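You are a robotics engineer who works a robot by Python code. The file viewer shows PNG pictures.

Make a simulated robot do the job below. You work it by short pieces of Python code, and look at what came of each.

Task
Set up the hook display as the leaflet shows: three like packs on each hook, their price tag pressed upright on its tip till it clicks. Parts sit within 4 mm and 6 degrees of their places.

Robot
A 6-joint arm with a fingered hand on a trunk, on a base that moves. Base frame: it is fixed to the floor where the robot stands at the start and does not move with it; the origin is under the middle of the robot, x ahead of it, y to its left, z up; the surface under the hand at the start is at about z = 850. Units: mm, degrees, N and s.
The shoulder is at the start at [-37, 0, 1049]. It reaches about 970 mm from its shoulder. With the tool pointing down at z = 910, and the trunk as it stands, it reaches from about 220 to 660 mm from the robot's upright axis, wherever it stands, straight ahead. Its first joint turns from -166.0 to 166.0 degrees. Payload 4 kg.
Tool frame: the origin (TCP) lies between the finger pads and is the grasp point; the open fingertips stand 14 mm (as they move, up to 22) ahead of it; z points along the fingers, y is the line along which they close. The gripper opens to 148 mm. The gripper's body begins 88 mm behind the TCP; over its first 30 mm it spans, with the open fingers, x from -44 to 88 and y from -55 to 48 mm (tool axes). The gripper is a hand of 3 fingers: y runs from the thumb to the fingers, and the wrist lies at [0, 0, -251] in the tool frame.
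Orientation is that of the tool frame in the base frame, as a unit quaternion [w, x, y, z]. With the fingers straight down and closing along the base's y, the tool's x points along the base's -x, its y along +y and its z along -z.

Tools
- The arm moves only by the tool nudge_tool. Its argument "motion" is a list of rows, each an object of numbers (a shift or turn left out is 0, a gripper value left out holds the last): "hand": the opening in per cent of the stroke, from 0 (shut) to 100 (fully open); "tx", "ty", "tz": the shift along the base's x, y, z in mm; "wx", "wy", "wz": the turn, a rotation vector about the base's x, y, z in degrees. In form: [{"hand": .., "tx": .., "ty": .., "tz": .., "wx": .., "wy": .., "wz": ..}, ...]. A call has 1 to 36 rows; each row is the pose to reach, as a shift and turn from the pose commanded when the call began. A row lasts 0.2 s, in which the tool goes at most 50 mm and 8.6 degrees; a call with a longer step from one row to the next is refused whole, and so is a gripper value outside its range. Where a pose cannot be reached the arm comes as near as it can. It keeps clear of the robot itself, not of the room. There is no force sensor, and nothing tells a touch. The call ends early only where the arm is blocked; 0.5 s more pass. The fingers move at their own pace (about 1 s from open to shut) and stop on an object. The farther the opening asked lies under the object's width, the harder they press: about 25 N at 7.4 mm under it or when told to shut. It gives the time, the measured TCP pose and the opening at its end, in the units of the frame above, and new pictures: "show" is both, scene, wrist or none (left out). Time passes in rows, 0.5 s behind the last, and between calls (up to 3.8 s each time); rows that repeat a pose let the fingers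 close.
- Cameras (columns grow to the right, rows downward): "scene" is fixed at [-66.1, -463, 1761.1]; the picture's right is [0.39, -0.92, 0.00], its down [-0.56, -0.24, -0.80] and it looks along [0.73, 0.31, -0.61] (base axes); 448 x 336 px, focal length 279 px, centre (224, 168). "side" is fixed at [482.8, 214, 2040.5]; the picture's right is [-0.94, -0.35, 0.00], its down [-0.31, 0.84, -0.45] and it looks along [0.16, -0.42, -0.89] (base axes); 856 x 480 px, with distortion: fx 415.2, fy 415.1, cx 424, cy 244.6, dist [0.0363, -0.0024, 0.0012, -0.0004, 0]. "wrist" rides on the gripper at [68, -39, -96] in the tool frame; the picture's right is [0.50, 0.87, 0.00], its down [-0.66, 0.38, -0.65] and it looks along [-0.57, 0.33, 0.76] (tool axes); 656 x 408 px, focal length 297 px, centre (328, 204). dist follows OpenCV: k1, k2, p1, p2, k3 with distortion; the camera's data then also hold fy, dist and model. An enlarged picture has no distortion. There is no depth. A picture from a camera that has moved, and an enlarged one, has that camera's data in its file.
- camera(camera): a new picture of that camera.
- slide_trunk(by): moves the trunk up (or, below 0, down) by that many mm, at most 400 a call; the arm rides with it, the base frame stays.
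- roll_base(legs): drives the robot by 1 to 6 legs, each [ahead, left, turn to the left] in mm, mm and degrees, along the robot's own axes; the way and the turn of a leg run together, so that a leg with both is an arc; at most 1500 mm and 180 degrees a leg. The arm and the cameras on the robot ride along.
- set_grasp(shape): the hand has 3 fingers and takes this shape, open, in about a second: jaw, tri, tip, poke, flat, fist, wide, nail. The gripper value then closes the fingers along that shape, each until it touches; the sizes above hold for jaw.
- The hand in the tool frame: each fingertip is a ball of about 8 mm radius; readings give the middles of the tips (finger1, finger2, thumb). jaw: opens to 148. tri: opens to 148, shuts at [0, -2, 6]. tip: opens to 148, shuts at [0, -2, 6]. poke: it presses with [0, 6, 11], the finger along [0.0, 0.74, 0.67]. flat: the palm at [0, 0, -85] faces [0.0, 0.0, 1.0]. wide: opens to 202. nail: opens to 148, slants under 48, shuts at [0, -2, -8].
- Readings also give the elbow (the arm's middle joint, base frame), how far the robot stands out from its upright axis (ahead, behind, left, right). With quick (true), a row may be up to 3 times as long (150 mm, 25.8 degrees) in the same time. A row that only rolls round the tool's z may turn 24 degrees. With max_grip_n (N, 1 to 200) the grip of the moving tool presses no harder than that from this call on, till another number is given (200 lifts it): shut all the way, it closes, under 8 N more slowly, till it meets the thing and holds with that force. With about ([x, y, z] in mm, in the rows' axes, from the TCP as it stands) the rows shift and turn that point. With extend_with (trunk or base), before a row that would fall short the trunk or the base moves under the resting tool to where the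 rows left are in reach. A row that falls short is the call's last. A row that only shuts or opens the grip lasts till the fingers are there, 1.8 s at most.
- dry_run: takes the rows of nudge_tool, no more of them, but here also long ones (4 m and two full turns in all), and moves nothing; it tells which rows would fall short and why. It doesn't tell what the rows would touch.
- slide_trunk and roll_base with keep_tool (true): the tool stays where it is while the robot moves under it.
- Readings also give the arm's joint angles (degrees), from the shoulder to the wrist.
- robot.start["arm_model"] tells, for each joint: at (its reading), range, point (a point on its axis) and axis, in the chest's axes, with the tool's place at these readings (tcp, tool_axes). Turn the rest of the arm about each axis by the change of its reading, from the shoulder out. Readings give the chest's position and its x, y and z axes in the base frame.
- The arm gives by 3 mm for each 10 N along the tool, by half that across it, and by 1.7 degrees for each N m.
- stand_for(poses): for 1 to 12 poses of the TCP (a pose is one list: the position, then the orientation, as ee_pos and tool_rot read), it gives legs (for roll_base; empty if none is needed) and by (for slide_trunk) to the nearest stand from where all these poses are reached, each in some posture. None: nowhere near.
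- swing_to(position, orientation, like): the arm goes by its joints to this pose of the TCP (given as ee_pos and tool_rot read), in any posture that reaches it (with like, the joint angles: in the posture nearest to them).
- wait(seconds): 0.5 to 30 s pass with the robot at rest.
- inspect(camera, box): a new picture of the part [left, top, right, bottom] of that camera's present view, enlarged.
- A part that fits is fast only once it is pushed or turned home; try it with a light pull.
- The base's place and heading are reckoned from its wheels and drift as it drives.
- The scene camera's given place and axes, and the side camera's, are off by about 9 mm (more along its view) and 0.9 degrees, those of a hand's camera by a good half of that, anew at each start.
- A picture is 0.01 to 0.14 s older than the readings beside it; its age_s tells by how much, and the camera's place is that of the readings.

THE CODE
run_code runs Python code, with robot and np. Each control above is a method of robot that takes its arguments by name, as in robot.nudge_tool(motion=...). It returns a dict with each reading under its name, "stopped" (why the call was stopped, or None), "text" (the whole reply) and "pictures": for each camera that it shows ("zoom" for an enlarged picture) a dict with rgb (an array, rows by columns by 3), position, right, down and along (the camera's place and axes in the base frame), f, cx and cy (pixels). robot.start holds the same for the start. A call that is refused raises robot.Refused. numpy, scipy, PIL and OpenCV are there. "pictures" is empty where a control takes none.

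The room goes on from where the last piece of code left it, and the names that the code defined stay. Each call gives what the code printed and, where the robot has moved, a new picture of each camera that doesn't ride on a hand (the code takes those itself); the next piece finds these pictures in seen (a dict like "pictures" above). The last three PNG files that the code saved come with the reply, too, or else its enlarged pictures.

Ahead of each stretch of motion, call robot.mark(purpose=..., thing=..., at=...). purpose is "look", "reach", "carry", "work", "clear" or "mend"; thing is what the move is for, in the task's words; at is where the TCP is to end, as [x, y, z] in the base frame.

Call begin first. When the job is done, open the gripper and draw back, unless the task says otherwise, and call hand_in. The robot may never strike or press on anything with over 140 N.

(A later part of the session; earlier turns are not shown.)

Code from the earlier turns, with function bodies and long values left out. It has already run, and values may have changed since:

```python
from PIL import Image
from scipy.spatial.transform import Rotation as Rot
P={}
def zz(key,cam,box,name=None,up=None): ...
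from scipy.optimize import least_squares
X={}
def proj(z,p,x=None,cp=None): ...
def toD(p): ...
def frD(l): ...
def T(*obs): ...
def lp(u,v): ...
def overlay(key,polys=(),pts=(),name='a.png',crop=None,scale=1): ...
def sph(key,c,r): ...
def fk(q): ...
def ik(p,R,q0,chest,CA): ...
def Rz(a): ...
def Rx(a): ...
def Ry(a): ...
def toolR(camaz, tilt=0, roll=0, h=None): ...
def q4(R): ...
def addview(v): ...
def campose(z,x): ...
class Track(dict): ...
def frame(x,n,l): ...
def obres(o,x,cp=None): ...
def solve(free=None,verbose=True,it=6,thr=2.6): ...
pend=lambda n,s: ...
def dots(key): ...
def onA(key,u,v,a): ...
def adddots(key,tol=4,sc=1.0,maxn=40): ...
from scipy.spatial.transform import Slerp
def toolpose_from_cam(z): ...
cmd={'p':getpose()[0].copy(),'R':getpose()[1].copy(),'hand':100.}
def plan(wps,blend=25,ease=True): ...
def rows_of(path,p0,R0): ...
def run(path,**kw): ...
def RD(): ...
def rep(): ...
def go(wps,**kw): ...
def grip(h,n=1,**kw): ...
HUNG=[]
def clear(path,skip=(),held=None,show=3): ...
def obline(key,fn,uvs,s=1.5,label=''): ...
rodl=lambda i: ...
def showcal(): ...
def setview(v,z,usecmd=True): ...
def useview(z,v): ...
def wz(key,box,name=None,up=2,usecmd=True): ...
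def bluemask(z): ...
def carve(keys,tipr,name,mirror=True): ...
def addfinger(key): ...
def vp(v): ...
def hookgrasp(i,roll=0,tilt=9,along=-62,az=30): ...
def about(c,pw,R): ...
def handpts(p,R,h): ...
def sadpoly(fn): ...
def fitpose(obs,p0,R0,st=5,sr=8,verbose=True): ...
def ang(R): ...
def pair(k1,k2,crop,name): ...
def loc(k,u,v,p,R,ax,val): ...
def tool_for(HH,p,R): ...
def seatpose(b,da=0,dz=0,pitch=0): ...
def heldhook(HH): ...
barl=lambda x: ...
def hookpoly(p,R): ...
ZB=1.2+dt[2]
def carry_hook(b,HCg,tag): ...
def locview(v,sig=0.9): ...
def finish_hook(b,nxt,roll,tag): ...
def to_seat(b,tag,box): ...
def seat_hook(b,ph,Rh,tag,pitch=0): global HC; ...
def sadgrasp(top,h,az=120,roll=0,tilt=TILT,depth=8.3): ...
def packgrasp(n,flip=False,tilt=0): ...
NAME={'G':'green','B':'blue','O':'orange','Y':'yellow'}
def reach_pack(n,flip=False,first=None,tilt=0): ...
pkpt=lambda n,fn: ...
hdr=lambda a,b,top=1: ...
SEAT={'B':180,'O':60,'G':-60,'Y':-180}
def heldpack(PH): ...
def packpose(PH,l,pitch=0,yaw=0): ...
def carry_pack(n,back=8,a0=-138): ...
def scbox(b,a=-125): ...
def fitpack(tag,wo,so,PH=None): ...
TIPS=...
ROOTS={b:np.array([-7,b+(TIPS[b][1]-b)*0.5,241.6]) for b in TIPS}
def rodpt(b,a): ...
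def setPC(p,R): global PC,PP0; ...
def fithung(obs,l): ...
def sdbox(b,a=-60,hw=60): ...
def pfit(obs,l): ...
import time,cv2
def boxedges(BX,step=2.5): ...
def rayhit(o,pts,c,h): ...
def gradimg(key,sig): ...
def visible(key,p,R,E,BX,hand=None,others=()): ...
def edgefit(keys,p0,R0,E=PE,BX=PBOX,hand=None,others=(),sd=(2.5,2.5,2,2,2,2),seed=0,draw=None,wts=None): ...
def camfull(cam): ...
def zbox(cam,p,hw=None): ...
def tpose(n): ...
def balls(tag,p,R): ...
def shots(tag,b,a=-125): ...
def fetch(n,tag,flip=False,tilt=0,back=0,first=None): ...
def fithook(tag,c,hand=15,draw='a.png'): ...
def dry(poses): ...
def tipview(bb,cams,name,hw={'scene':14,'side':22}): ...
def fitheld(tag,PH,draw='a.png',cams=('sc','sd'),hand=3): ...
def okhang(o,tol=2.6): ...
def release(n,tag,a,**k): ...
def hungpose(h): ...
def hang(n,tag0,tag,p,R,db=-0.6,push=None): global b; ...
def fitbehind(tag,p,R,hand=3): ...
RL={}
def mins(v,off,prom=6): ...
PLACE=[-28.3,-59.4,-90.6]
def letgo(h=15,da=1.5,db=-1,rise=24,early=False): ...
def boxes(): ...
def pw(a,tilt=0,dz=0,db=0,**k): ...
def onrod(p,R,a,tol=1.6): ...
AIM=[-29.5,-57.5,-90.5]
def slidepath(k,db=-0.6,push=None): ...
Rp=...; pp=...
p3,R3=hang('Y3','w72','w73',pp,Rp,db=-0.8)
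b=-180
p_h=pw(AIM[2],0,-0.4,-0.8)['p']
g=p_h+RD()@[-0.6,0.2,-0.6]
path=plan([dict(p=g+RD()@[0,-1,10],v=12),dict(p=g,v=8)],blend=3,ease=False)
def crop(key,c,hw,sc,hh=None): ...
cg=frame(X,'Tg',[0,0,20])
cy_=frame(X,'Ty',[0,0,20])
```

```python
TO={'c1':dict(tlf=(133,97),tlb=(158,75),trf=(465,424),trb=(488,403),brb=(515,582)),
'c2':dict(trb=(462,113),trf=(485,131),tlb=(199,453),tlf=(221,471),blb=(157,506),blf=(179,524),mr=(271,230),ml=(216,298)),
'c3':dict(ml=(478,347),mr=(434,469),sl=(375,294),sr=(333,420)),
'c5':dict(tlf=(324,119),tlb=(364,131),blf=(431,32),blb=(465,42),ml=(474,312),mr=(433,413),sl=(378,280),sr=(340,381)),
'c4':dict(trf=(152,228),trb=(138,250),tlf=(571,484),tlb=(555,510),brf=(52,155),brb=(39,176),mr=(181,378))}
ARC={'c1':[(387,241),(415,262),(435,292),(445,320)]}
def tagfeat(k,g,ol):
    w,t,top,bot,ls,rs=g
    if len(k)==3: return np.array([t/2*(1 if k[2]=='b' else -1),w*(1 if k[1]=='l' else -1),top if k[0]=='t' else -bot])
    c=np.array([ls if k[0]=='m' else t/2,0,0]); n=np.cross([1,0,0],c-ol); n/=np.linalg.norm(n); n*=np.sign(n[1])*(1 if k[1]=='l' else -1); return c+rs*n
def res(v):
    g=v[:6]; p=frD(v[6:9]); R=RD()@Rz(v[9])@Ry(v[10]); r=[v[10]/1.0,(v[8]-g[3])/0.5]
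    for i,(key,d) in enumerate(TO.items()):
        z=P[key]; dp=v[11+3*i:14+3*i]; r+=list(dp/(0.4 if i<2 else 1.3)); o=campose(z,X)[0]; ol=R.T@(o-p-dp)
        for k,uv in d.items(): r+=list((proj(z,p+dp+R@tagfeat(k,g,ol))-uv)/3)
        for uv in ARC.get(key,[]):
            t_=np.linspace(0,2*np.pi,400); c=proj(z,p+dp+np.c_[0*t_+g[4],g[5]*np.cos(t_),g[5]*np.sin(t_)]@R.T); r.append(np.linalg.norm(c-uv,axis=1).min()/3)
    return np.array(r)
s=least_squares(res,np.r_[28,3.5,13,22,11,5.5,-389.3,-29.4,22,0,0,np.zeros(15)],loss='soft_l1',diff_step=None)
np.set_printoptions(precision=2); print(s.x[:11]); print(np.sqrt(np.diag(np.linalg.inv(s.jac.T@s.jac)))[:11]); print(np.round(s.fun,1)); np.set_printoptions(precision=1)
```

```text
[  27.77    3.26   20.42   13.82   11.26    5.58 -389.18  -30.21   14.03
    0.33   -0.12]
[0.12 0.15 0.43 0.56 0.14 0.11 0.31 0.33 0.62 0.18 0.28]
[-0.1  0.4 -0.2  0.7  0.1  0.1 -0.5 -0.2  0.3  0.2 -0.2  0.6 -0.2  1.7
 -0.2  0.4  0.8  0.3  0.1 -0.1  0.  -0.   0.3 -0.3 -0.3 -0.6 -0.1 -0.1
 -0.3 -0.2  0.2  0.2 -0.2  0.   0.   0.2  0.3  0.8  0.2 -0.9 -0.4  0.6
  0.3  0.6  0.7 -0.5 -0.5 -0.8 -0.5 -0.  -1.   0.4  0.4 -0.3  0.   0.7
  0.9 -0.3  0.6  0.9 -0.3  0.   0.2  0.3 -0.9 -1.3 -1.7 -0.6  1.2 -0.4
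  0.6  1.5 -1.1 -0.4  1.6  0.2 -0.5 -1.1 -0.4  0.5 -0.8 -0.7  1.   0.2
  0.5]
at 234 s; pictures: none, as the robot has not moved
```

```python
print('rail',[toD(T(('c1',)+a_,('c2',)+b_)[0]) for a_,b_ in (((597,620),(469,90)),((636,585),(435,62)))])
TW,TT,TTOP,TBOT,TLS,TRS=27.8,3.25,20.3,13.9,11.25,5.55
TBOX=[(np.array([0,0,(TTOP-TBOT)/2]),np.array([TT/2,TW,(TTOP+TBOT)/2]))]
TE=boxedges(TBOX,1.5); t_=np.linspace(0,2*np.pi,20,endpoint=False)
TE=(np.vstack([TE[0],np.c_[0*t_+TLS,TRS*np.cos(t_),TRS*np.sin(t_)]]),np.vstack([TE[1],np.c_[0*t_,-np.sin(t_),np.cos(t_)]]))
TBX=TBOX+[(np.array([6.3,0,0]),np.array([4.8,4.2,4.2]))]
TAGP={}; RAILS=[(frD([-389.4,90,3.5]),RD(),[(np.array([s*5.5,0,0]),np.array([2.5,160,3.5])) for s in (1,-1)])]
for c,n in (('G','Tg'),('B','Tb'),('Y','Ty'),('O','To')):
    p0=frame(X,n,[0,0,TBOT]); keys=['t_sd']+(['t_sc'] if c in 'GB' else [])
    zz('t_sc','scene',zbox('scene',p0,16)); zz('t_sd','side',zbox('side',p0,32)); print(c,end=' ')
    TAGP[c]=edgefit(keys,p0,RD(),E=TE,BX=TBX,others=RAILS,sd=(1,1.2,.2,.2,.7,.7),draw={'G':'a.png','O':'b.png'}.get(c))
TONTABLE=set('GBYO'); TON=[]
_b4=boxes
def boxes(): return _b4()+[('tag'+c,TAGP[c][0]+[0,0,3.2],X['D_h'],[1.7,27.8,17.1]) for c in TONTABLE]+[('sock'+c,TAGP[c][0]+RD()@[6.4,0,0],X['D_h'],[4.8,5.5,4]) for c in TONTABLE]+[('tagH'+c,frD(rodpt(SEAT[c],-126.3)+[0,0,3.2]),X['D_h'],[1.7,27.8,17.1]) for c in TON]+[('rail',frD([-389.4,90,3.5]),X['D_h'],[8.5,160,3.5])]
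TG=np.array([0,0,4.6])
def taggrasp(c):
    p,R=TAGP[c]; Rt=toolR(120,0,0,float(np.degrees(np.arctan2(R[1,0],R[0,0])))); return p+TG-Rt@[0,-2.3,ZB],Rt
for c in 'GBYO':
    pg,Rg=taggrasp(c); print(c,toD(pg),dry([(frD([-200,-100,270]),cmd['R']),(pg+[0,0,60],Rg),(pg,Rg)])[:160]); clear([(pg,Rg,20.),(pg+[0,0,15],Rg,20.)],show=4)
    print('  hook',dry([(frD([-200,-100,270]),cmd['R']),(frD(rodpt(SEAT[c],-118))+[0,0,2],Rg),(frD(rodpt(SEAT[c],-124))+[0,0,35],Rg)])[:30]); clear([(frD(rodpt(SEAT[c],-120))+[0,0,2],Rg,20.)],show=3)
```

```text
rail [array([-386.3,  -69.7,    5.4]), array([-380.9,  -69.6,    5.5])]
G edgefit score [0.7] n [154, 135] shift [ 0.1  0.1  0.1 -0.  -0.3 -0.4] -> [-389.2  -29.3   14. ] [-0.  -0.3 -0.4]
B edgefit score [0.6] n [200, 135] shift [-0.4 -0.3  0.1 -0.1  0.2 -0. ] -> [-389.5   50.4   14. ] [-0.1  0.2 -0. ]
Y edgefit score [0.7] n [200] shift [-0.7 -0.9 -0.   0.1  0.1 -0.1] -> [-389.6  129.7   13.9] [ 0.1  0.1 -0.1]
O edgefit score [0.7] n [200] shift [-0.4 -0.3  0.  -0.1 -0.1 -0.1] -> [-389.4  210.    13.9] [-0.1 -0.1 -0.1]
G [-386.9  -29.3   21.2] every row is in reach
fingertips at the last pose, as now bent (base frame): [[389.0, -82.0, 870.0], [378.0, -111.0, 870.0], [359.0, -88.0, 870.0]]
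rows 2 clear [('tagG', (3.1, 0, 16)), ('sockG', (7.0, 0, 0)), ('rail', (7.4, 0, 16)), ('table', (13.2, 0, 0))]
  hook every row is in reach
fingerti
rows 1 clear [('G3Hh', (2.3, 0, 5)), ('rod', (9.5, 0, 0)), ('G3H', (25.3, 0, 0))]
B [-387.2   50.4   21.2] every row is in reach
fingertips at the last pose, as now bent (base frame): [[417.0, -7.0, 870.0], [406.0, -36.0, 870.0], [386.0, -13.0, 870.0]]
rows 2 clear [('tagB', (3.2, 0, 16)), ('sockB', (7.1, 0, 0)), ('rail', (7.3, 0, 16)), ('table', (13.2, 0, 0))]
  hook every row is in reach
fingerti
rows 1 clear [('B3Hh', (3.7, 0, 5)), ('rod', (9.3, 0, 0)), ('B3H', (25.7, 0, 0))]
Y [-387.3  129.7   21.2] every row is in reach
fingertips at the last pose, as now bent (base frame): [[444.0, 67.0, 870.0], [433.0, 38.0, 870.0], [413.0, 61.0, 870.0]]
rows 2 clear [('tagY', (3.2, 0, 16)), ('sockY', (7.1, 0, 0)), ('rail', (7.2, 0, 16)), ('table', (13.2, 0, 0))]
  hook every row is in reach
fingerti
rows 1 clear [('Y3Hh', (2.7, 0, 5)), ('rod', (9.4, 0, 0)), ('Y3H', (25.1, 0, 0))]
O [-387.1  210.    21.2] every row is in reach
fingertips at the last pose, as now bent (base frame): [[472.0, 142.0, 870.0], [461.0, 113.0, 870.0], [441.0, 137.0, 870.0]]
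rows 2 clear [('tagO', (3.2, 0, 16)), ('sockO', (7.1, 0, 0)), ('rail', (7.3, 0, 16)), ('table', (13.2, 0, 0))]
  hook every row is in reach
fingerti
rows 1 clear [('O3Hh', (2.5, 0, 5)), ('rod', (9.5, 0, 16)), ('O3H', (25.1, 0, 0))]
at 234 s; pictures: scene, side, a.png, b.png
```

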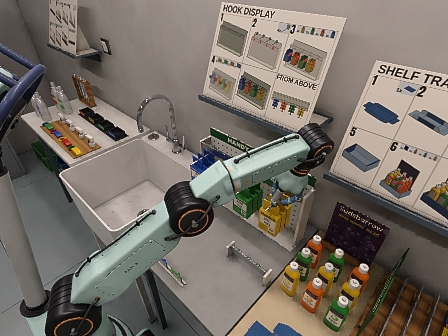

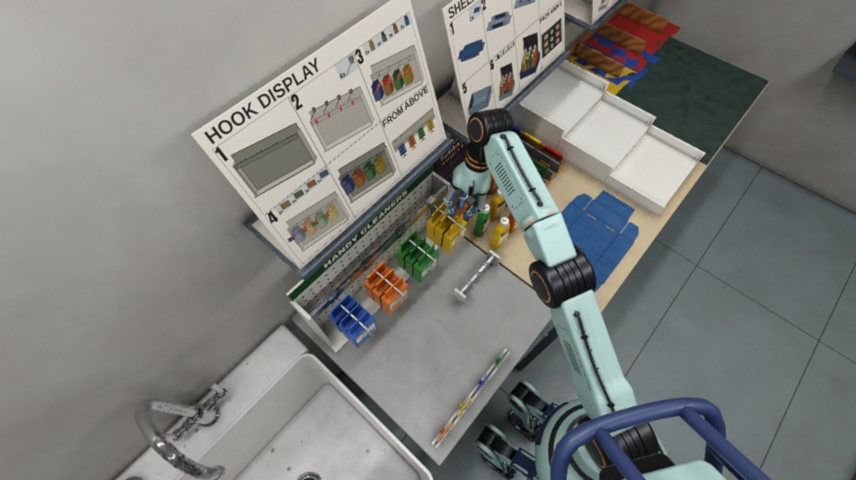

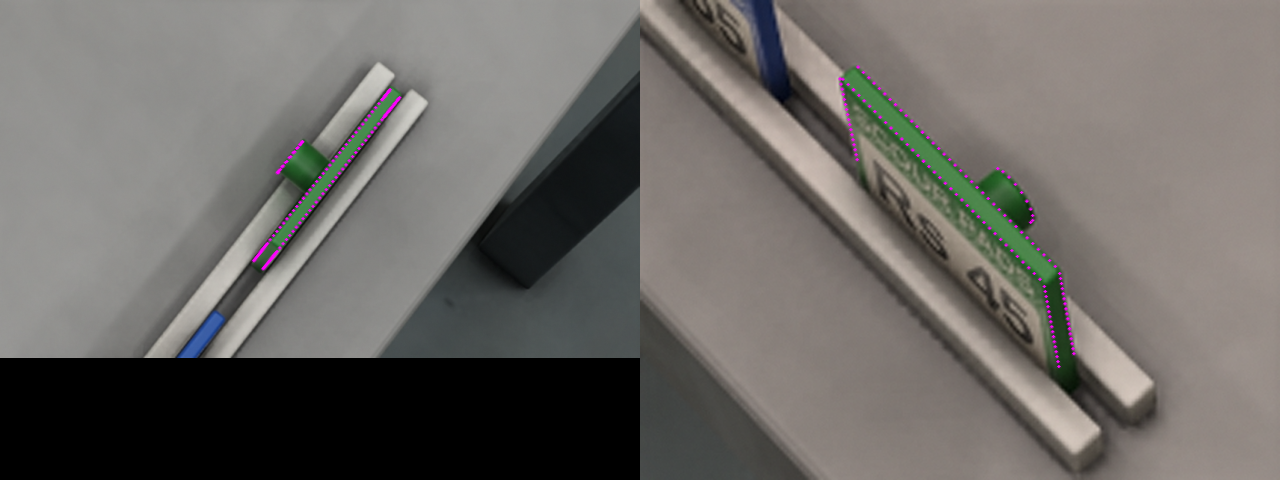

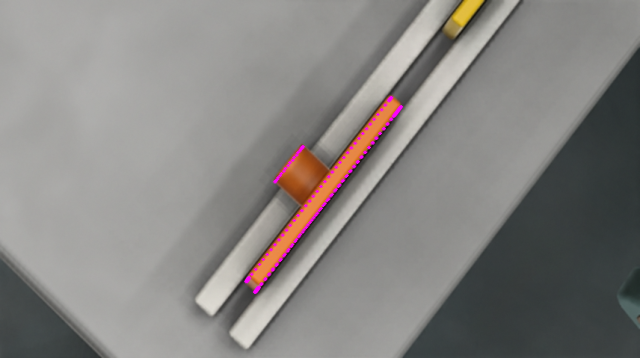

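```python
TG=np.array([0,0,4.2]); WZT=[240,75,440,250]
def reach_tag(c,tag,first):
    pg,Rg=taggrasp(c)
    path=plan(first+[dict(p=pg+[0,0,32],R=Rg,hand=20),dict(p=pg,v=11)],blend=30); m=clear(path,show=4)
    if m<1: raise RuntimeError('clearance')
    robot.mark(purpose='reach',thing=NAME[c]+' price tag',at=list(map(float,pg))); run(path)
    wz(tag+'_z',WZT); pv,Rv=vp(tag); p0,R0=TAGP[c]
    p,R=edgefit([tag+'_z'],p0,R0,E=TE,BX=TBX,hand=(pv,Rv,20),others=RAILS,sd=(1.5,1.5,1.2,.3,.5,.7),draw='c.png')
    e=R0.T@((pv-p)-(pg-p0)); print('hand off by',e); return e
pg,Rg=taggrasp('G'); s=toD(cmd['p']); g=toD(pg); mid=Slerp([0,1],Rot.from_matrix([cmd['R'],Rg]))([0.25,0.9]).as_matrix()
e=reach_tag('G','w76',[dict(p=frD([-165,s[1]+15,s[2]+4]),R=mid[0],blend=40),dict(p=frD([g[0]+15,g[1]-8,125]),R=mid[1],hand=20,blend=50)])
z=P['w76_z']; Image.fromarray(z['rgb']).resize((z['rgb'].shape[1]*2,z['rgb'].shape[0]*2),Image.LANCZOS).save('a.png')
Image.fromarray(np.hstack([tipview(bb,('scene','side'),None) for bb in (180,60,-60,-180)])).save('b.png')
```

```text
rows 14 clear [('tagG', (3.1, 12, 16)), ('sockG', (6.9, 13, 0)), ('rail', (7.0, 13, 16)), ('Y3Hh', (10.2, 0, 16))]
t 236.9 D [-387.4  -29.3   21.7] err [-0.5 -0.   0.8] rot [0.2 0.1 0.2] gap 28.6 [[19.8, 10.8, 6.5], [-19.4, 11.3, 6.2], [-0.4, -23.4, 6.0]] q [2.7, -2.4, 0.0, 144.3, 1.6, 27.9, -3.9]
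edgefit score [0.6] n [103] shift [ 0.9 -1.2  1.1  0.2  0.1  1.1] -> [-388.3  -30.6   15. ] [ 0.1 -0.3  0.7]
hand off by [-0.8  1.6 -0.5]
at 237 s; pictures: scene, side, c.png, a.png, b.png
```

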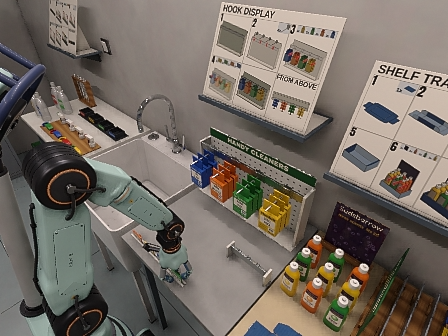

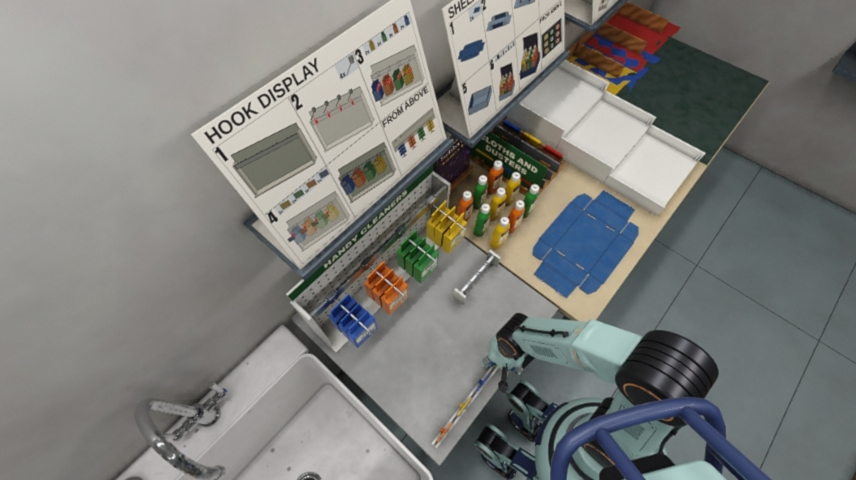

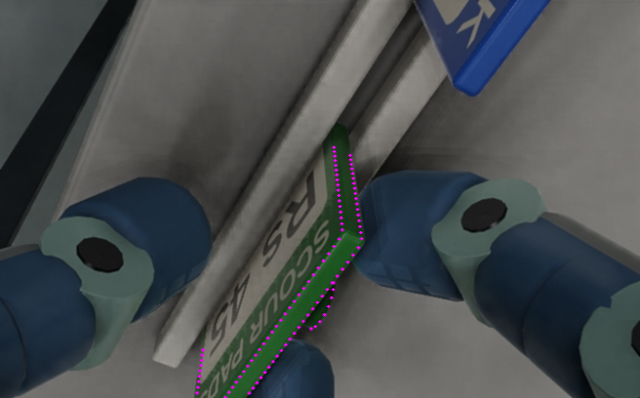

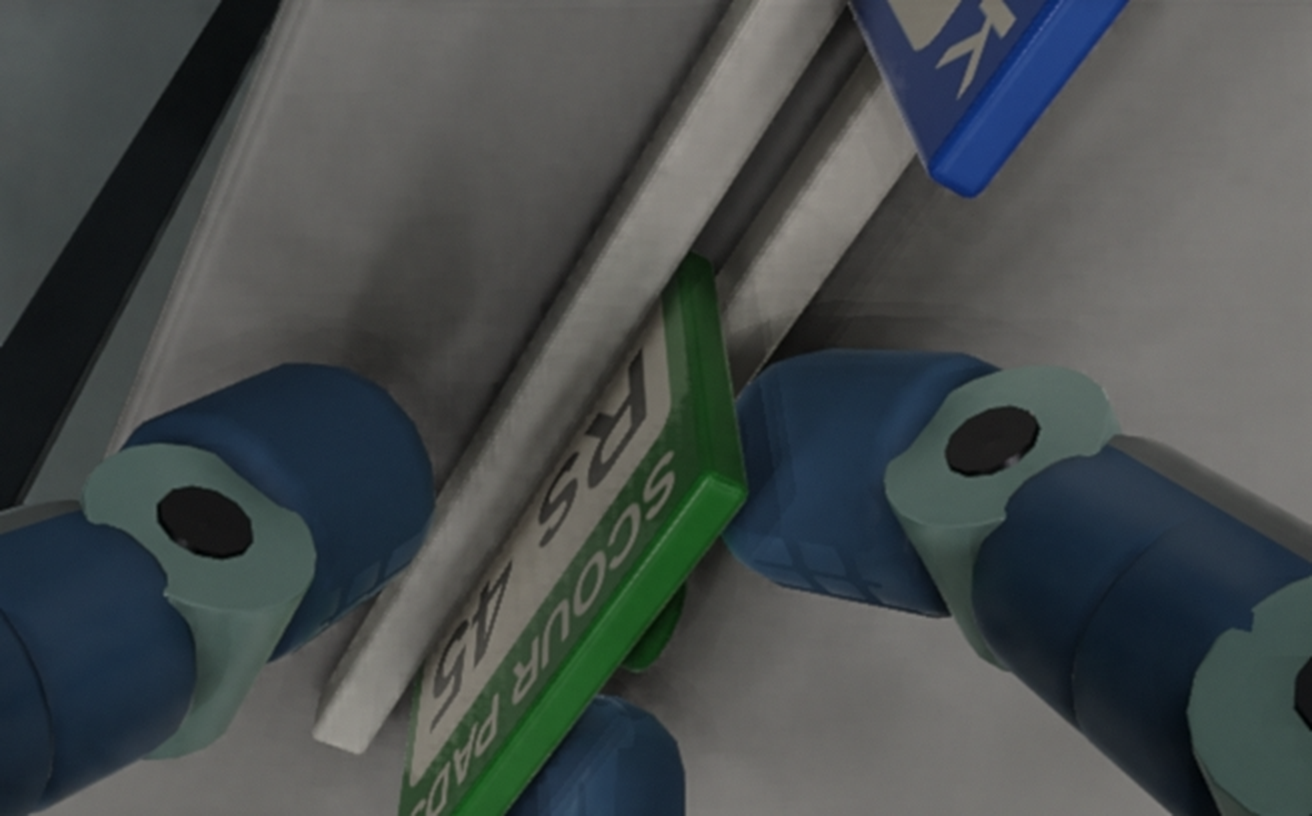

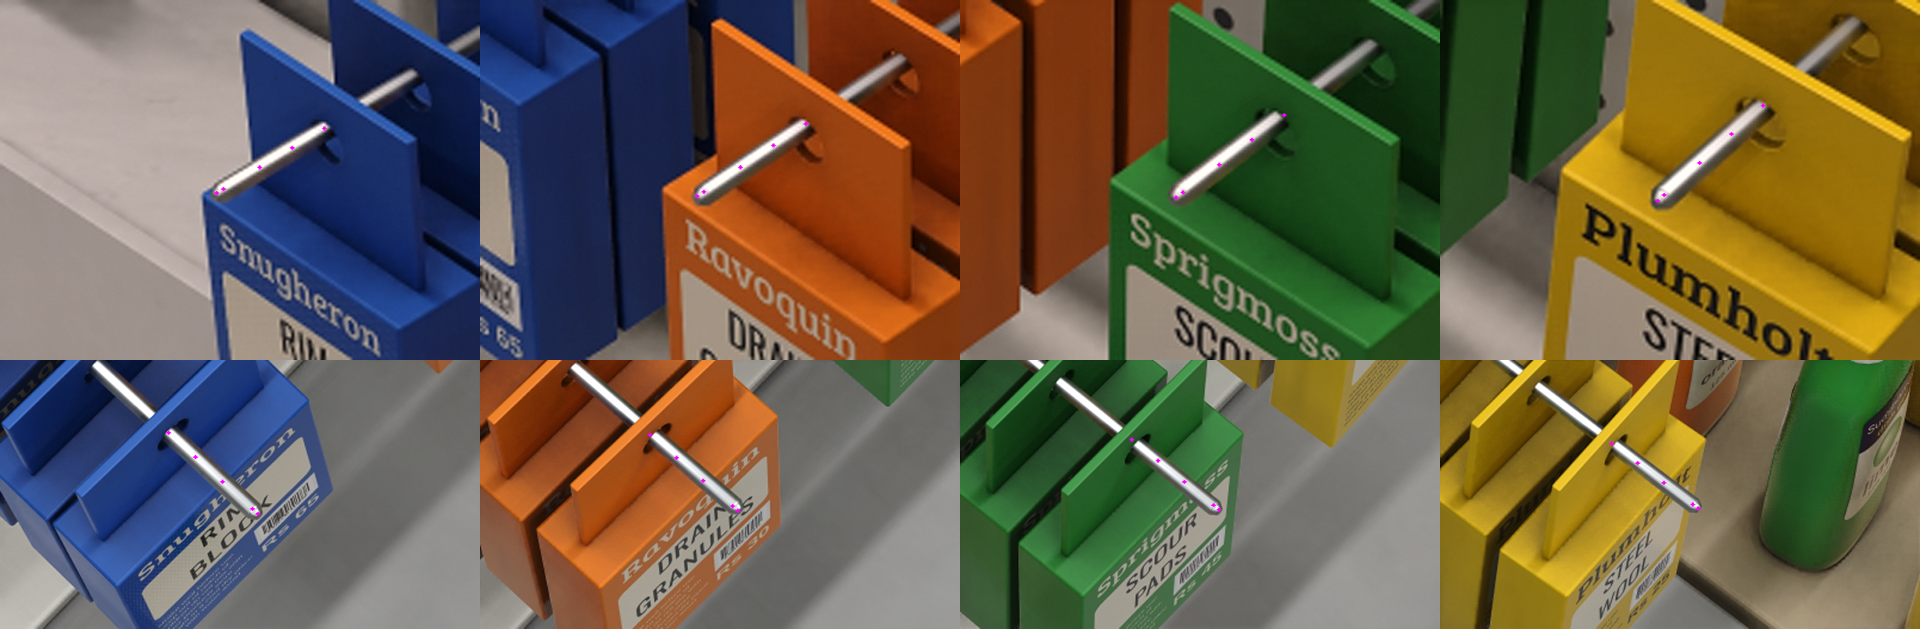

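```python
def rodfit(bb,keys,a0=-119.5,a1=-96,r0=2.25,verbose=True):
    A=np.arange(a0,a1,0.7); G={k:gradimg(k,1.3) for k in keys}
    def sc(db,dz,r):
        s=0
        for k in keys:
            z=P[k]; cp=campose(z,X); t=(A-ROOTS[bb][0])/(TIPS[bb][0]-ROOTS[bb][0])
            C=np.array([frD(rodpt(bb,a)) for a in A]); ax=C[0]-C[-1]; ax/=np.linalg.norm(ax); n=np.cross(ax,C-cp[0]); n/=np.linalg.norm(n,axis=1)[:,None]
            off=np.stack([0*db,db,dz],-1)@RD().T; Q=C[None]+off[:,None]*t[None,:,None]
            n2=proj(z,C+n,cp=cp)-proj(z,C,cp=cp); n2/=np.linalg.norm(n2,axis=1)[:,None]
            for sg in (1,-1):
                uv=(proj(z,Q+sg*r*n[None],cp=cp)/z['up']-0.5).astype(np.float32)
                g=[cv2.remap(G[k][...,j*3:j*3+3].copy(),uv[...,0],uv[...,1],cv2.INTER_LINEAR) for j in (0,1)]
                v=g[0]*n2[None,:,:1]+g[1]*n2[None,:,1:]; v=v-v.mean(2,keepdims=True); s=s+np.linalg.norm(v,axis=2).mean(1)   # colour edge: steel against the pack
        return s
    db,dz=[x.ravel() for x in np.meshgrid(np.arange(-2.5,2.51,.1),np.arange(-2.5,2.51,.1))]
    best=max(((s.max(),r,s.argmax()) for r in (2.0,2.2,2.4,2.6) for s in [sc(db,dz,r)])); i=best[2]
    print(bb,'r',best[1],'db,dz',round(db[i],1),round(dz[i],1),'->',TIPS[bb]+[0,db[i],dz[i]]); return TIPS[bb]+[0,db[i],dz[i]],best[1]
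NT={bb:rodfit(bb,[f'tip_scene_{bb}',f'tip_side_{bb}']) for bb in (180,60,-60,-180)}
def drawtip(bb,key,tp,r=2.3,hw=None):
    z=P[key]; c=frD(tp); pxmm=z['f']/np.linalg.norm(c-campose(z,X)[0]); hw=14*pxmm; zc=crop(key,proj(z,c+RD()@[5,0,0]),hw,240/hw); im=np.ascontiguousarray(zc['rgb'][:479,:479]); o=campose(z,X)[0]
    for a in np.arange(-121,-100,2.):
        q=frD(rodpt(bb,a)+(tp-TIPS[bb])); n=np.cross(RD()[:,0],q-o); n/=np.linalg.norm(n)
        for sg in (1,-1): u=proj(zc,q+sg*r*n)-.5; cv2.circle(im,(int(u[0]*16),int(u[1]*16)),20,(255,0,255),-1,cv2.LINE_AA,4)
    u=proj(zc,frD(rodpt(bb,-123.3)+(tp-TIPS[bb])))-.5; cv2.circle(im,(int(u[0]*16),int(u[1]*16)),28,(0,255,255),-1,cv2.LINE_AA,4); return im
Image.fromarray(np.vstack([np.hstack([drawtip(bb,f'tip_{cam}_{bb}',NT[bb][0]) for bb in (180,60,-60,-180)]) for cam in ('scene','side')])).save('a.png')
zz('ref_sc','scene',[180,120,330,260]); zz('ref_sd','side',[270,160,500,360])
for c in 'BOGY': zz('ref_sc'+c,'scene',zbox('scene',frD([-70,SEAT[c],195]))); zz('ref_sd'+c,'side',zbox('side',frD([-70,SEAT[c],195])))
```

```text
180 r 2.6 db,dz 0.0 -0.6 -> [-120.7  178.5  238.4]
60 r 2.4 db,dz -0.5 -0.2 -> [-120.7   60.8  238.4]
-60 r 2.6 db,dz 0.3 -0.5 -> [-121.   -59.7  238.4]
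-180 r 2.4 db,dz -0.1 -0.3 -> [-120.8 -181.1  238.3]
at 237 s; pictures: a.png
```

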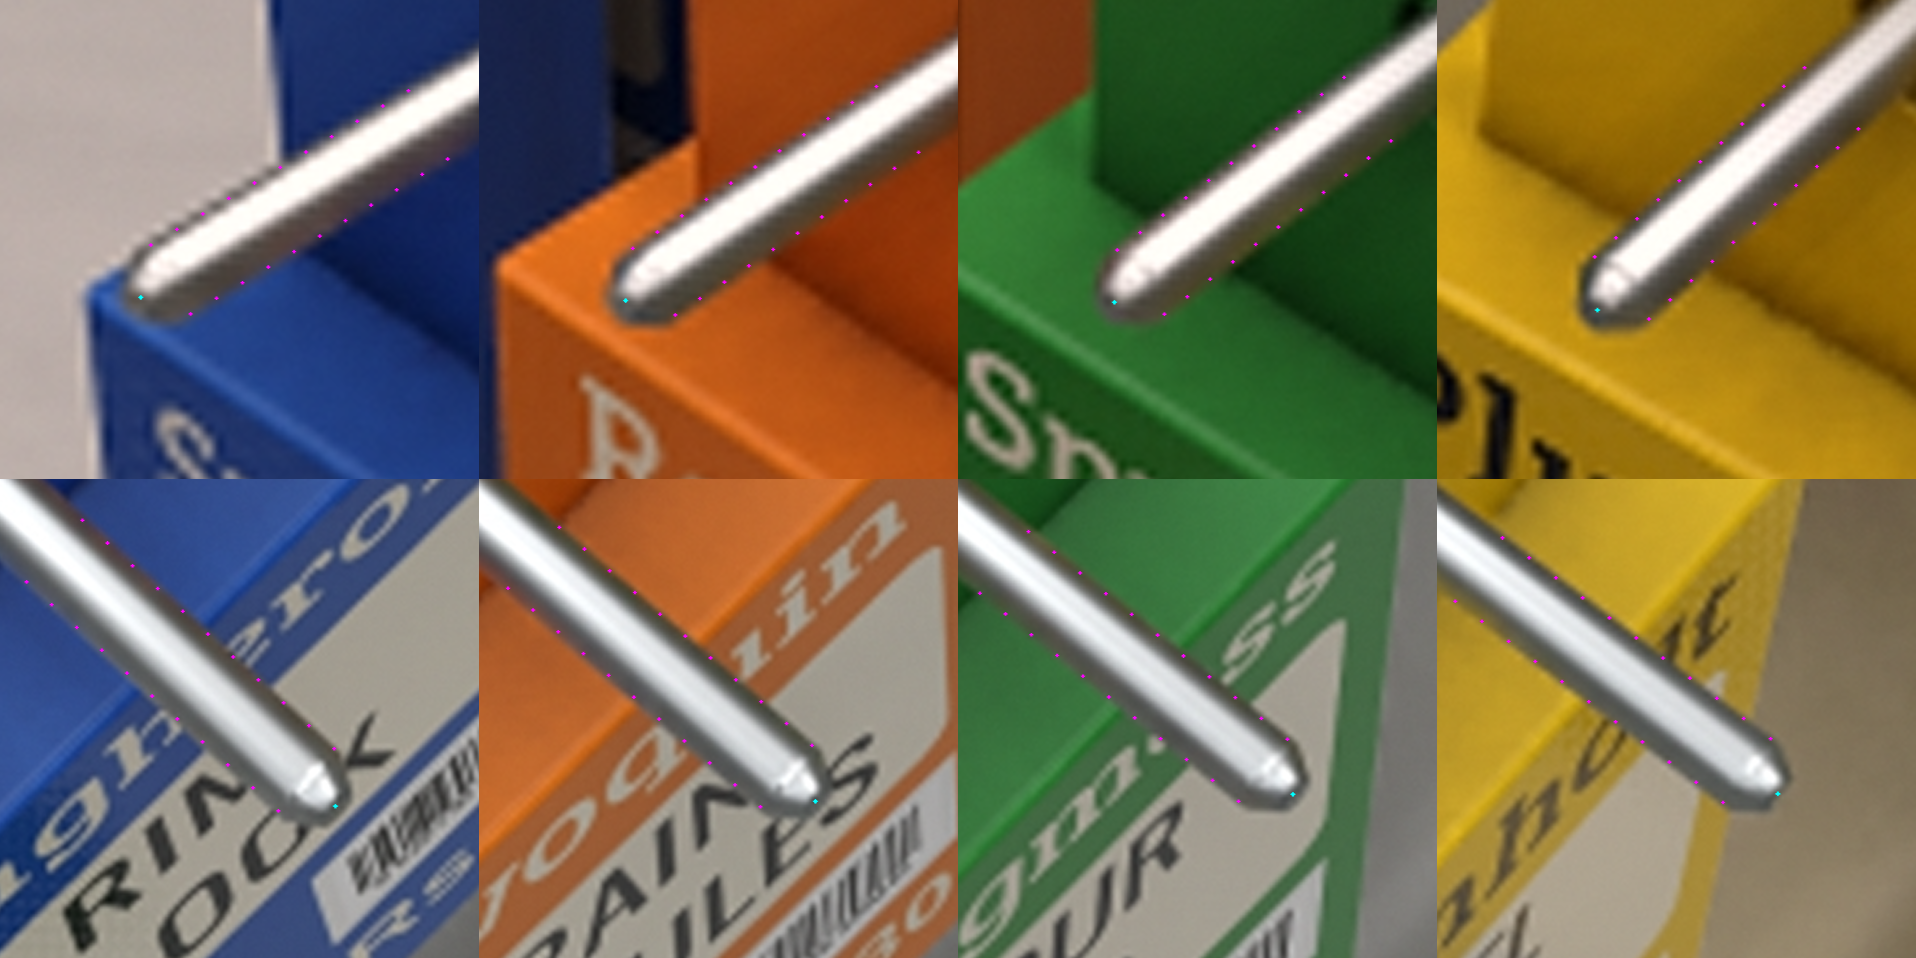

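```python
for bb in NT: TIPS[bb]=NT[bb][0]
WZT=[235,90,455,290]
r=grip(0,max_grip_n=20)
def tagshots(tag,c):
    wz(tag+'_z',WZT); wz(tag+'_all',[0,0,656,408]); zz('sc_'+tag,'scene',zbox('scene',c,20)); zz('sd_'+tag,'side',zbox('side',c,40))
tagshots('w77',TAGP['G'][0]); pv,Rv=vp('w77')
p,R=edgefit(['w77_z','sc_w77'],*TAGP['G'],E=TE,BX=TBX,hand=(pv,Rv,8),others=RAILS,sd=(1.5,1.5,.5,1,2,1.5),draw='c.png')
print(balls('w77',p,R))
z=P['w77_z']; Image.fromarray(z['rgb']).resize((z['rgb'].shape[1]*3//2,z['rgb'].shape[0]*3//2),Image.LANCZOS).save('a.png')
```

```text
t 238.8 D [-387.2  -29.4   21.7] err [-0.3 -0.   0.8] rot [ 0.3 -0.   0.2] gap 8.7 [[9.6, 5.3, 5.2], [-10.1, 6.0, 5.2], [-0.3, -10.6, 4.7]] q [2.7, -2.4, 0.0, 144.4, 1.6, 27.8, -3.9]
edgefit score [0.6] n [100, 96] shift [-0.6  0.5  0.1 -0.1  3.   0.8] -> [-389.8  -28.8   14.1] [-0.1  2.7  0.4]
[array([ 9.3, 11.2,  5.9]), array([  9.7, -12. ,   5.9]), array([-9.8, -0.2,  5.5])]
at 239 s; pictures: scene, side, c.png, a.png
```

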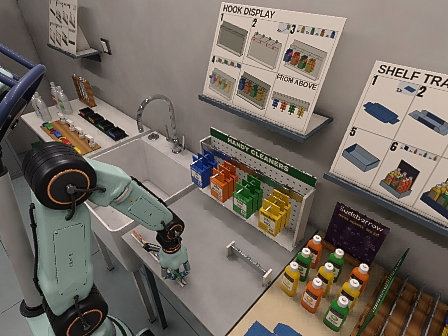

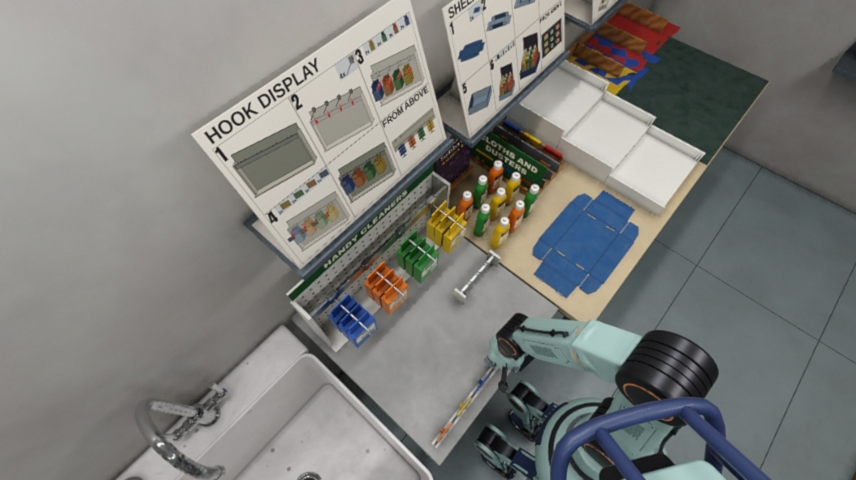

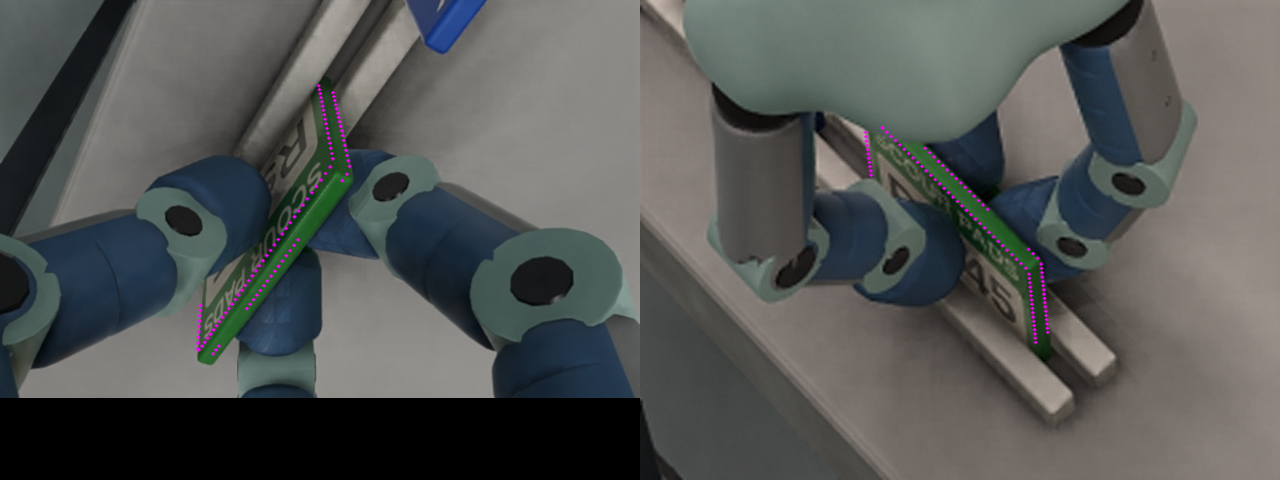

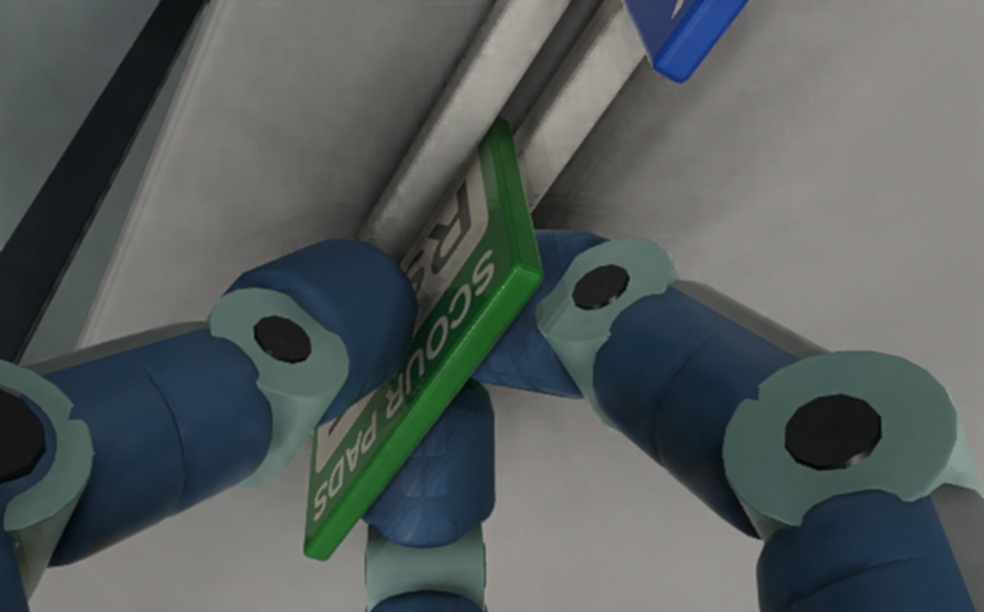

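```python
PT0=(Rv.T@(p-pv),Rv.T@R); print(PT0)
def heldtag(PT):
    l=np.array([[0,y,z] for y in (-26,0,26) for z in (-12,18.5)]+[[8,0,0]],float); return PT[0]+l@PT[1].T,np.r_[np.full(6,2.),4]
def rodR(bb,roll=0,pitch=0,yaw=0):
    d=ROOTS[bb]-TIPS[bb]; return RD()@Rz(np.degrees(np.arctan2(d[1],d[0]))+yaw)@Ry(-np.degrees(np.arctan2(d[2],d[0]))+pitch)@Rx(roll)
def tagpose(PT,bb,a,off=(0,0),**k): return dict(zip(('p','R'),tool_for(PT,frD(rodpt(bb,a)+[0,*off]),rodR(bb))),**k)
def carry_tag(c,PT,a0=-141):
    bb=SEAT[c]; TONTABLE.discard(c); p_=cmd['p']; w=tagpose(PT,bb,a0); g=toD(p_); e=toD(w['p'])
    wps=[dict(p=p_+[0,0,16],v=9,blend=6),dict(p=frD([g[0]+12,g[1]*.92+.08*e[1],110]),v=44,blend=45),dict(p=frD([e[0]-62,e[1]*.95+.05*g[1],e[2]]),R=w['R'],v=44,blend=45),dict(p=frD(e-[14,0,0]),v=34,blend=4),dict(p=w['p'],v=14)]
    path=plan(wps); m=clear(path[2:],held=heldtag(PT),show=4)
    if m<1: TONTABLE.add(c); raise RuntimeError('clearance')
    robot.mark(purpose='carry',thing=NAME[c]+' price tag',at=list(map(float,tagpose(PT,bb,-126.3)['p']))); run(path)
def tagfit(tag,p0,R0,cams=('sc','sd'),draw='a.png',sd=(1.5,1.5,1.5,1.5,2.5,1.5),hand=8):
    pv,Rv=vp(tag); kw=dict(E=TE,BX=TBX,hand=(pv,Rv,hand))
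    p,R=edgefit([tag+'_z'],p0,R0,sd=sd,**kw); p,R=edgefit([tag+'_z'],p,R,sd=(.7,.7,.7,.7,.7,.7),seed=1,**kw)      # the wrist view: pose in the hand
    PT=(Rv.T@(p-pv),Rv.T@R)
    p2,R2=edgefit([c+'_'+tag for c in cams],p,R,sd=(1.3,1.3,1.3,.5,.7,.5),**kw)                                    # the fixed views: place in the room
    ims=[]
    for k,(p_,R_) in [(tag+'_z',(p,R))]+[(c+'_'+tag,(p2,R2)) for c in cams]:
        z=P[k]; pxmm=z['f']/np.linalg.norm(p_-campose(z,X)[0]); hw=46*pxmm; zc=crop(k,proj(z,p_+R_@[8,0,4]),hw,320/hw,hw*.85); im=np.ascontiguousarray(zc['rgb'][:543,:639])
        ok=visible(k,p_,R_,TE,TBX,kw['hand'])
        for u in proj(zc,p_+TE[0][ok]@R_.T)-.5: cv2.circle(im,(int(u[0]*16),int(u[1]*16)),18,(255,0,255),-1,cv2.LINE_AA,4)
        for a in (-123.5,-115,-105,-95): u=proj(zc,frD(rodpt(b,a))+(p_-p2))-.5; cv2.circle(im,(int(u[0]*16),int(u[1]*16)),30,(255,0,0),-1,cv2.LINE_AA,4)
        ims.append(im)
    if draw: Image.fromarray(np.hstack(ims)).save(draw)
    m=toD(p2+R2@[TLS,0,0]); print('mouth',m,'off rod',(m-rodpt(b,m[0]))[1:],'plate a',round(toD(p2)[0],1),'turn',np.degrees(Rot.from_matrix(rodR(b).T@R2).as_rotvec()),'balls',balls(tag,p,R))
    return p2,R2,PT
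b=SEAT['G']; carry_tag('G',PT0)
tagshots('w78',frD(rodpt(b,-128))); pv,Rv=vp('w78')
pt,Rt,PT=tagfit('w78',pv+Rv@PT0[0],Rv@PT0[1])
```

```text
(array([ 0. , -3.1,  7.3]), array([[ 0.,  1.,  0.],
       [ 1., -0.,  0.],
       [ 0.,  0., -1.]]))
rows 10 clear [('rod', (3.5, 9, 0)), ('G3Hh', (27.9, 9, 5)), ('tagB', (27.9, 0, 57)), ('rail', (38.2, 0, 57))]
t 241.6 D [-137.4  -62.   247. ] err [ 1.1 -2.3  1.6] rot [-0.1  0.2  0.3] gap 8.5 [[9.6, 5.3, 5.2], [-7.9, 6.1, 4.8], [0.7, -8.3, 4.9]] q [5.6, 10.7, 0.0, 80.9, 1.7, 74.0, -5.2]
edgefit score [0.6] n [130] shift [ 1.9  0.6  1.7 -2.6 -0.7  0.4] -> [-138.7  -59.8  240.2] [-2.6 -2.2  0.3]
edgefit score [0.6] n [129] shift [ 0.  -0.   0.  -0.1 -0.1  0. ] -> [-138.7  -59.8  240.2] [-2.7 -2.3  0.3]
edgefit score [0.6] n [112, 38] shift [-2.4 -2.4  1.2  0.2  1.7  0.2] -> [-141.1  -62.2  241.5] [-2.6 -0.6  0.5]
mouth [-129.9  -62.1  241.6] off rod [-2.4  3.4] plate a -141.1 turn [-2.5  1.   0.7] balls [array([ 7.5, 10.3,  4.6]), array([  7.9, -10.7,   3.9]), array([-9.3,  0. ,  3.8])]
at 242 s; pictures: scene, side, a.png
```

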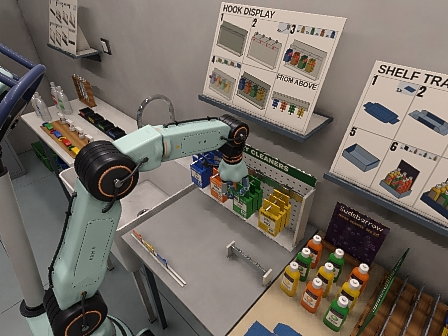

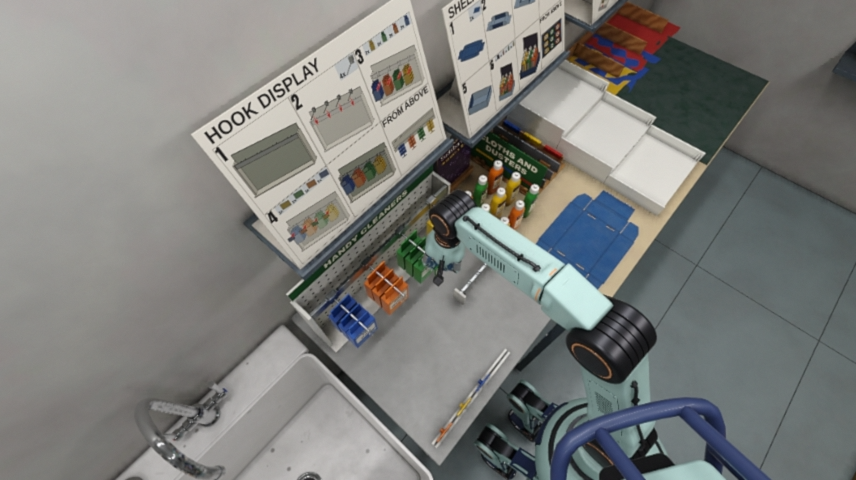

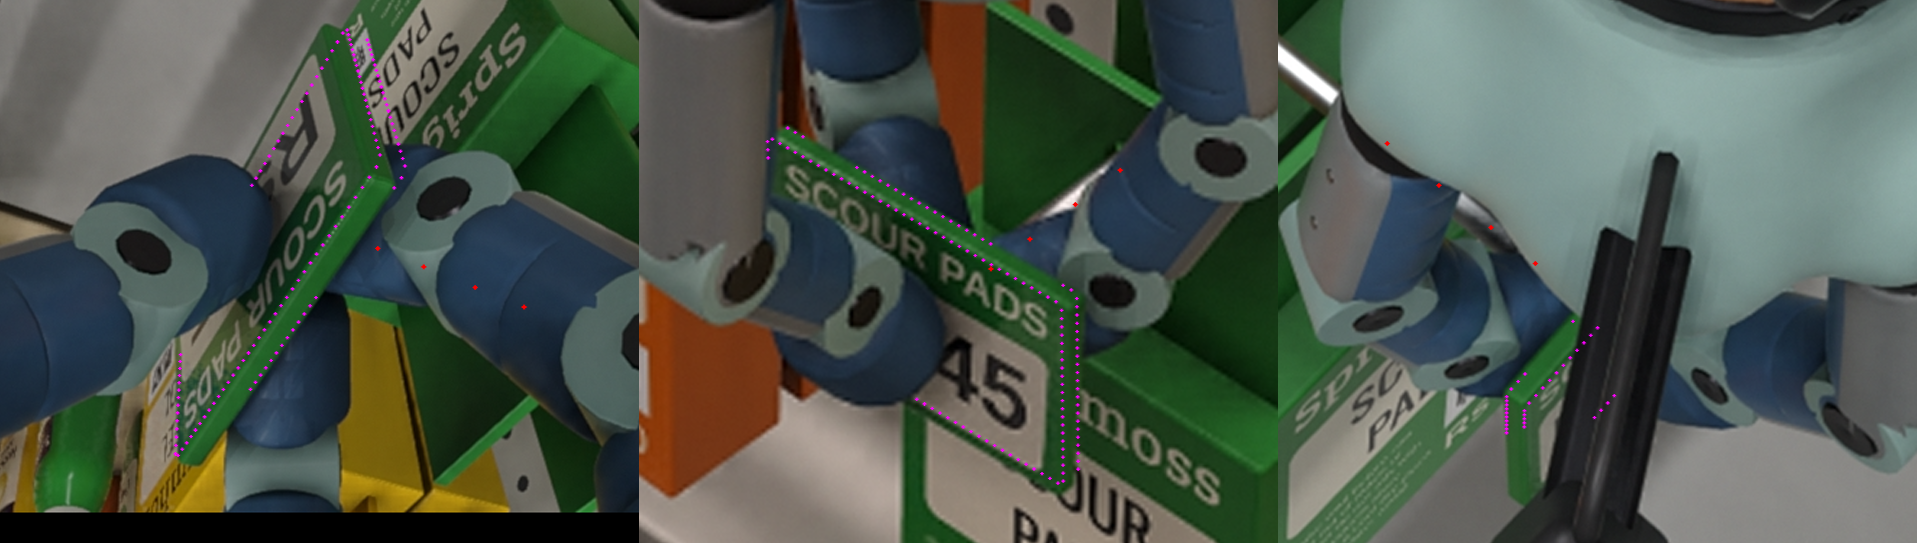

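```python
def tagcrops(tag,p_,R_,name='a.png'):
    ims=[]
    for k,n,hwm in ((tag+'_z','cw',42),('sc_'+tag,'cs',36),('sd_'+tag,'cd',36)):
        z=P[k]; pxmm=z['f']/np.linalg.norm(p_-campose(z,X)[0]); hw=hwm*pxmm; zc=crop(k,proj(z,p_+R_@[2,0,3]),hw*.8,400/hw,hw); P[n+'_'+tag]=zc
        im=zc['rgb'][:799,:639]; g=(np.clip(im/255.*1.15,0,1)**0.8*255).astype(np.uint8); ims.append(g)
    Image.fromarray(np.hstack(ims)).save(name)
tagcrops('w78',pv+Rv@PT0[0],Rv@PT0[1])
```

```text
at 242 s; pictures: a.png
```

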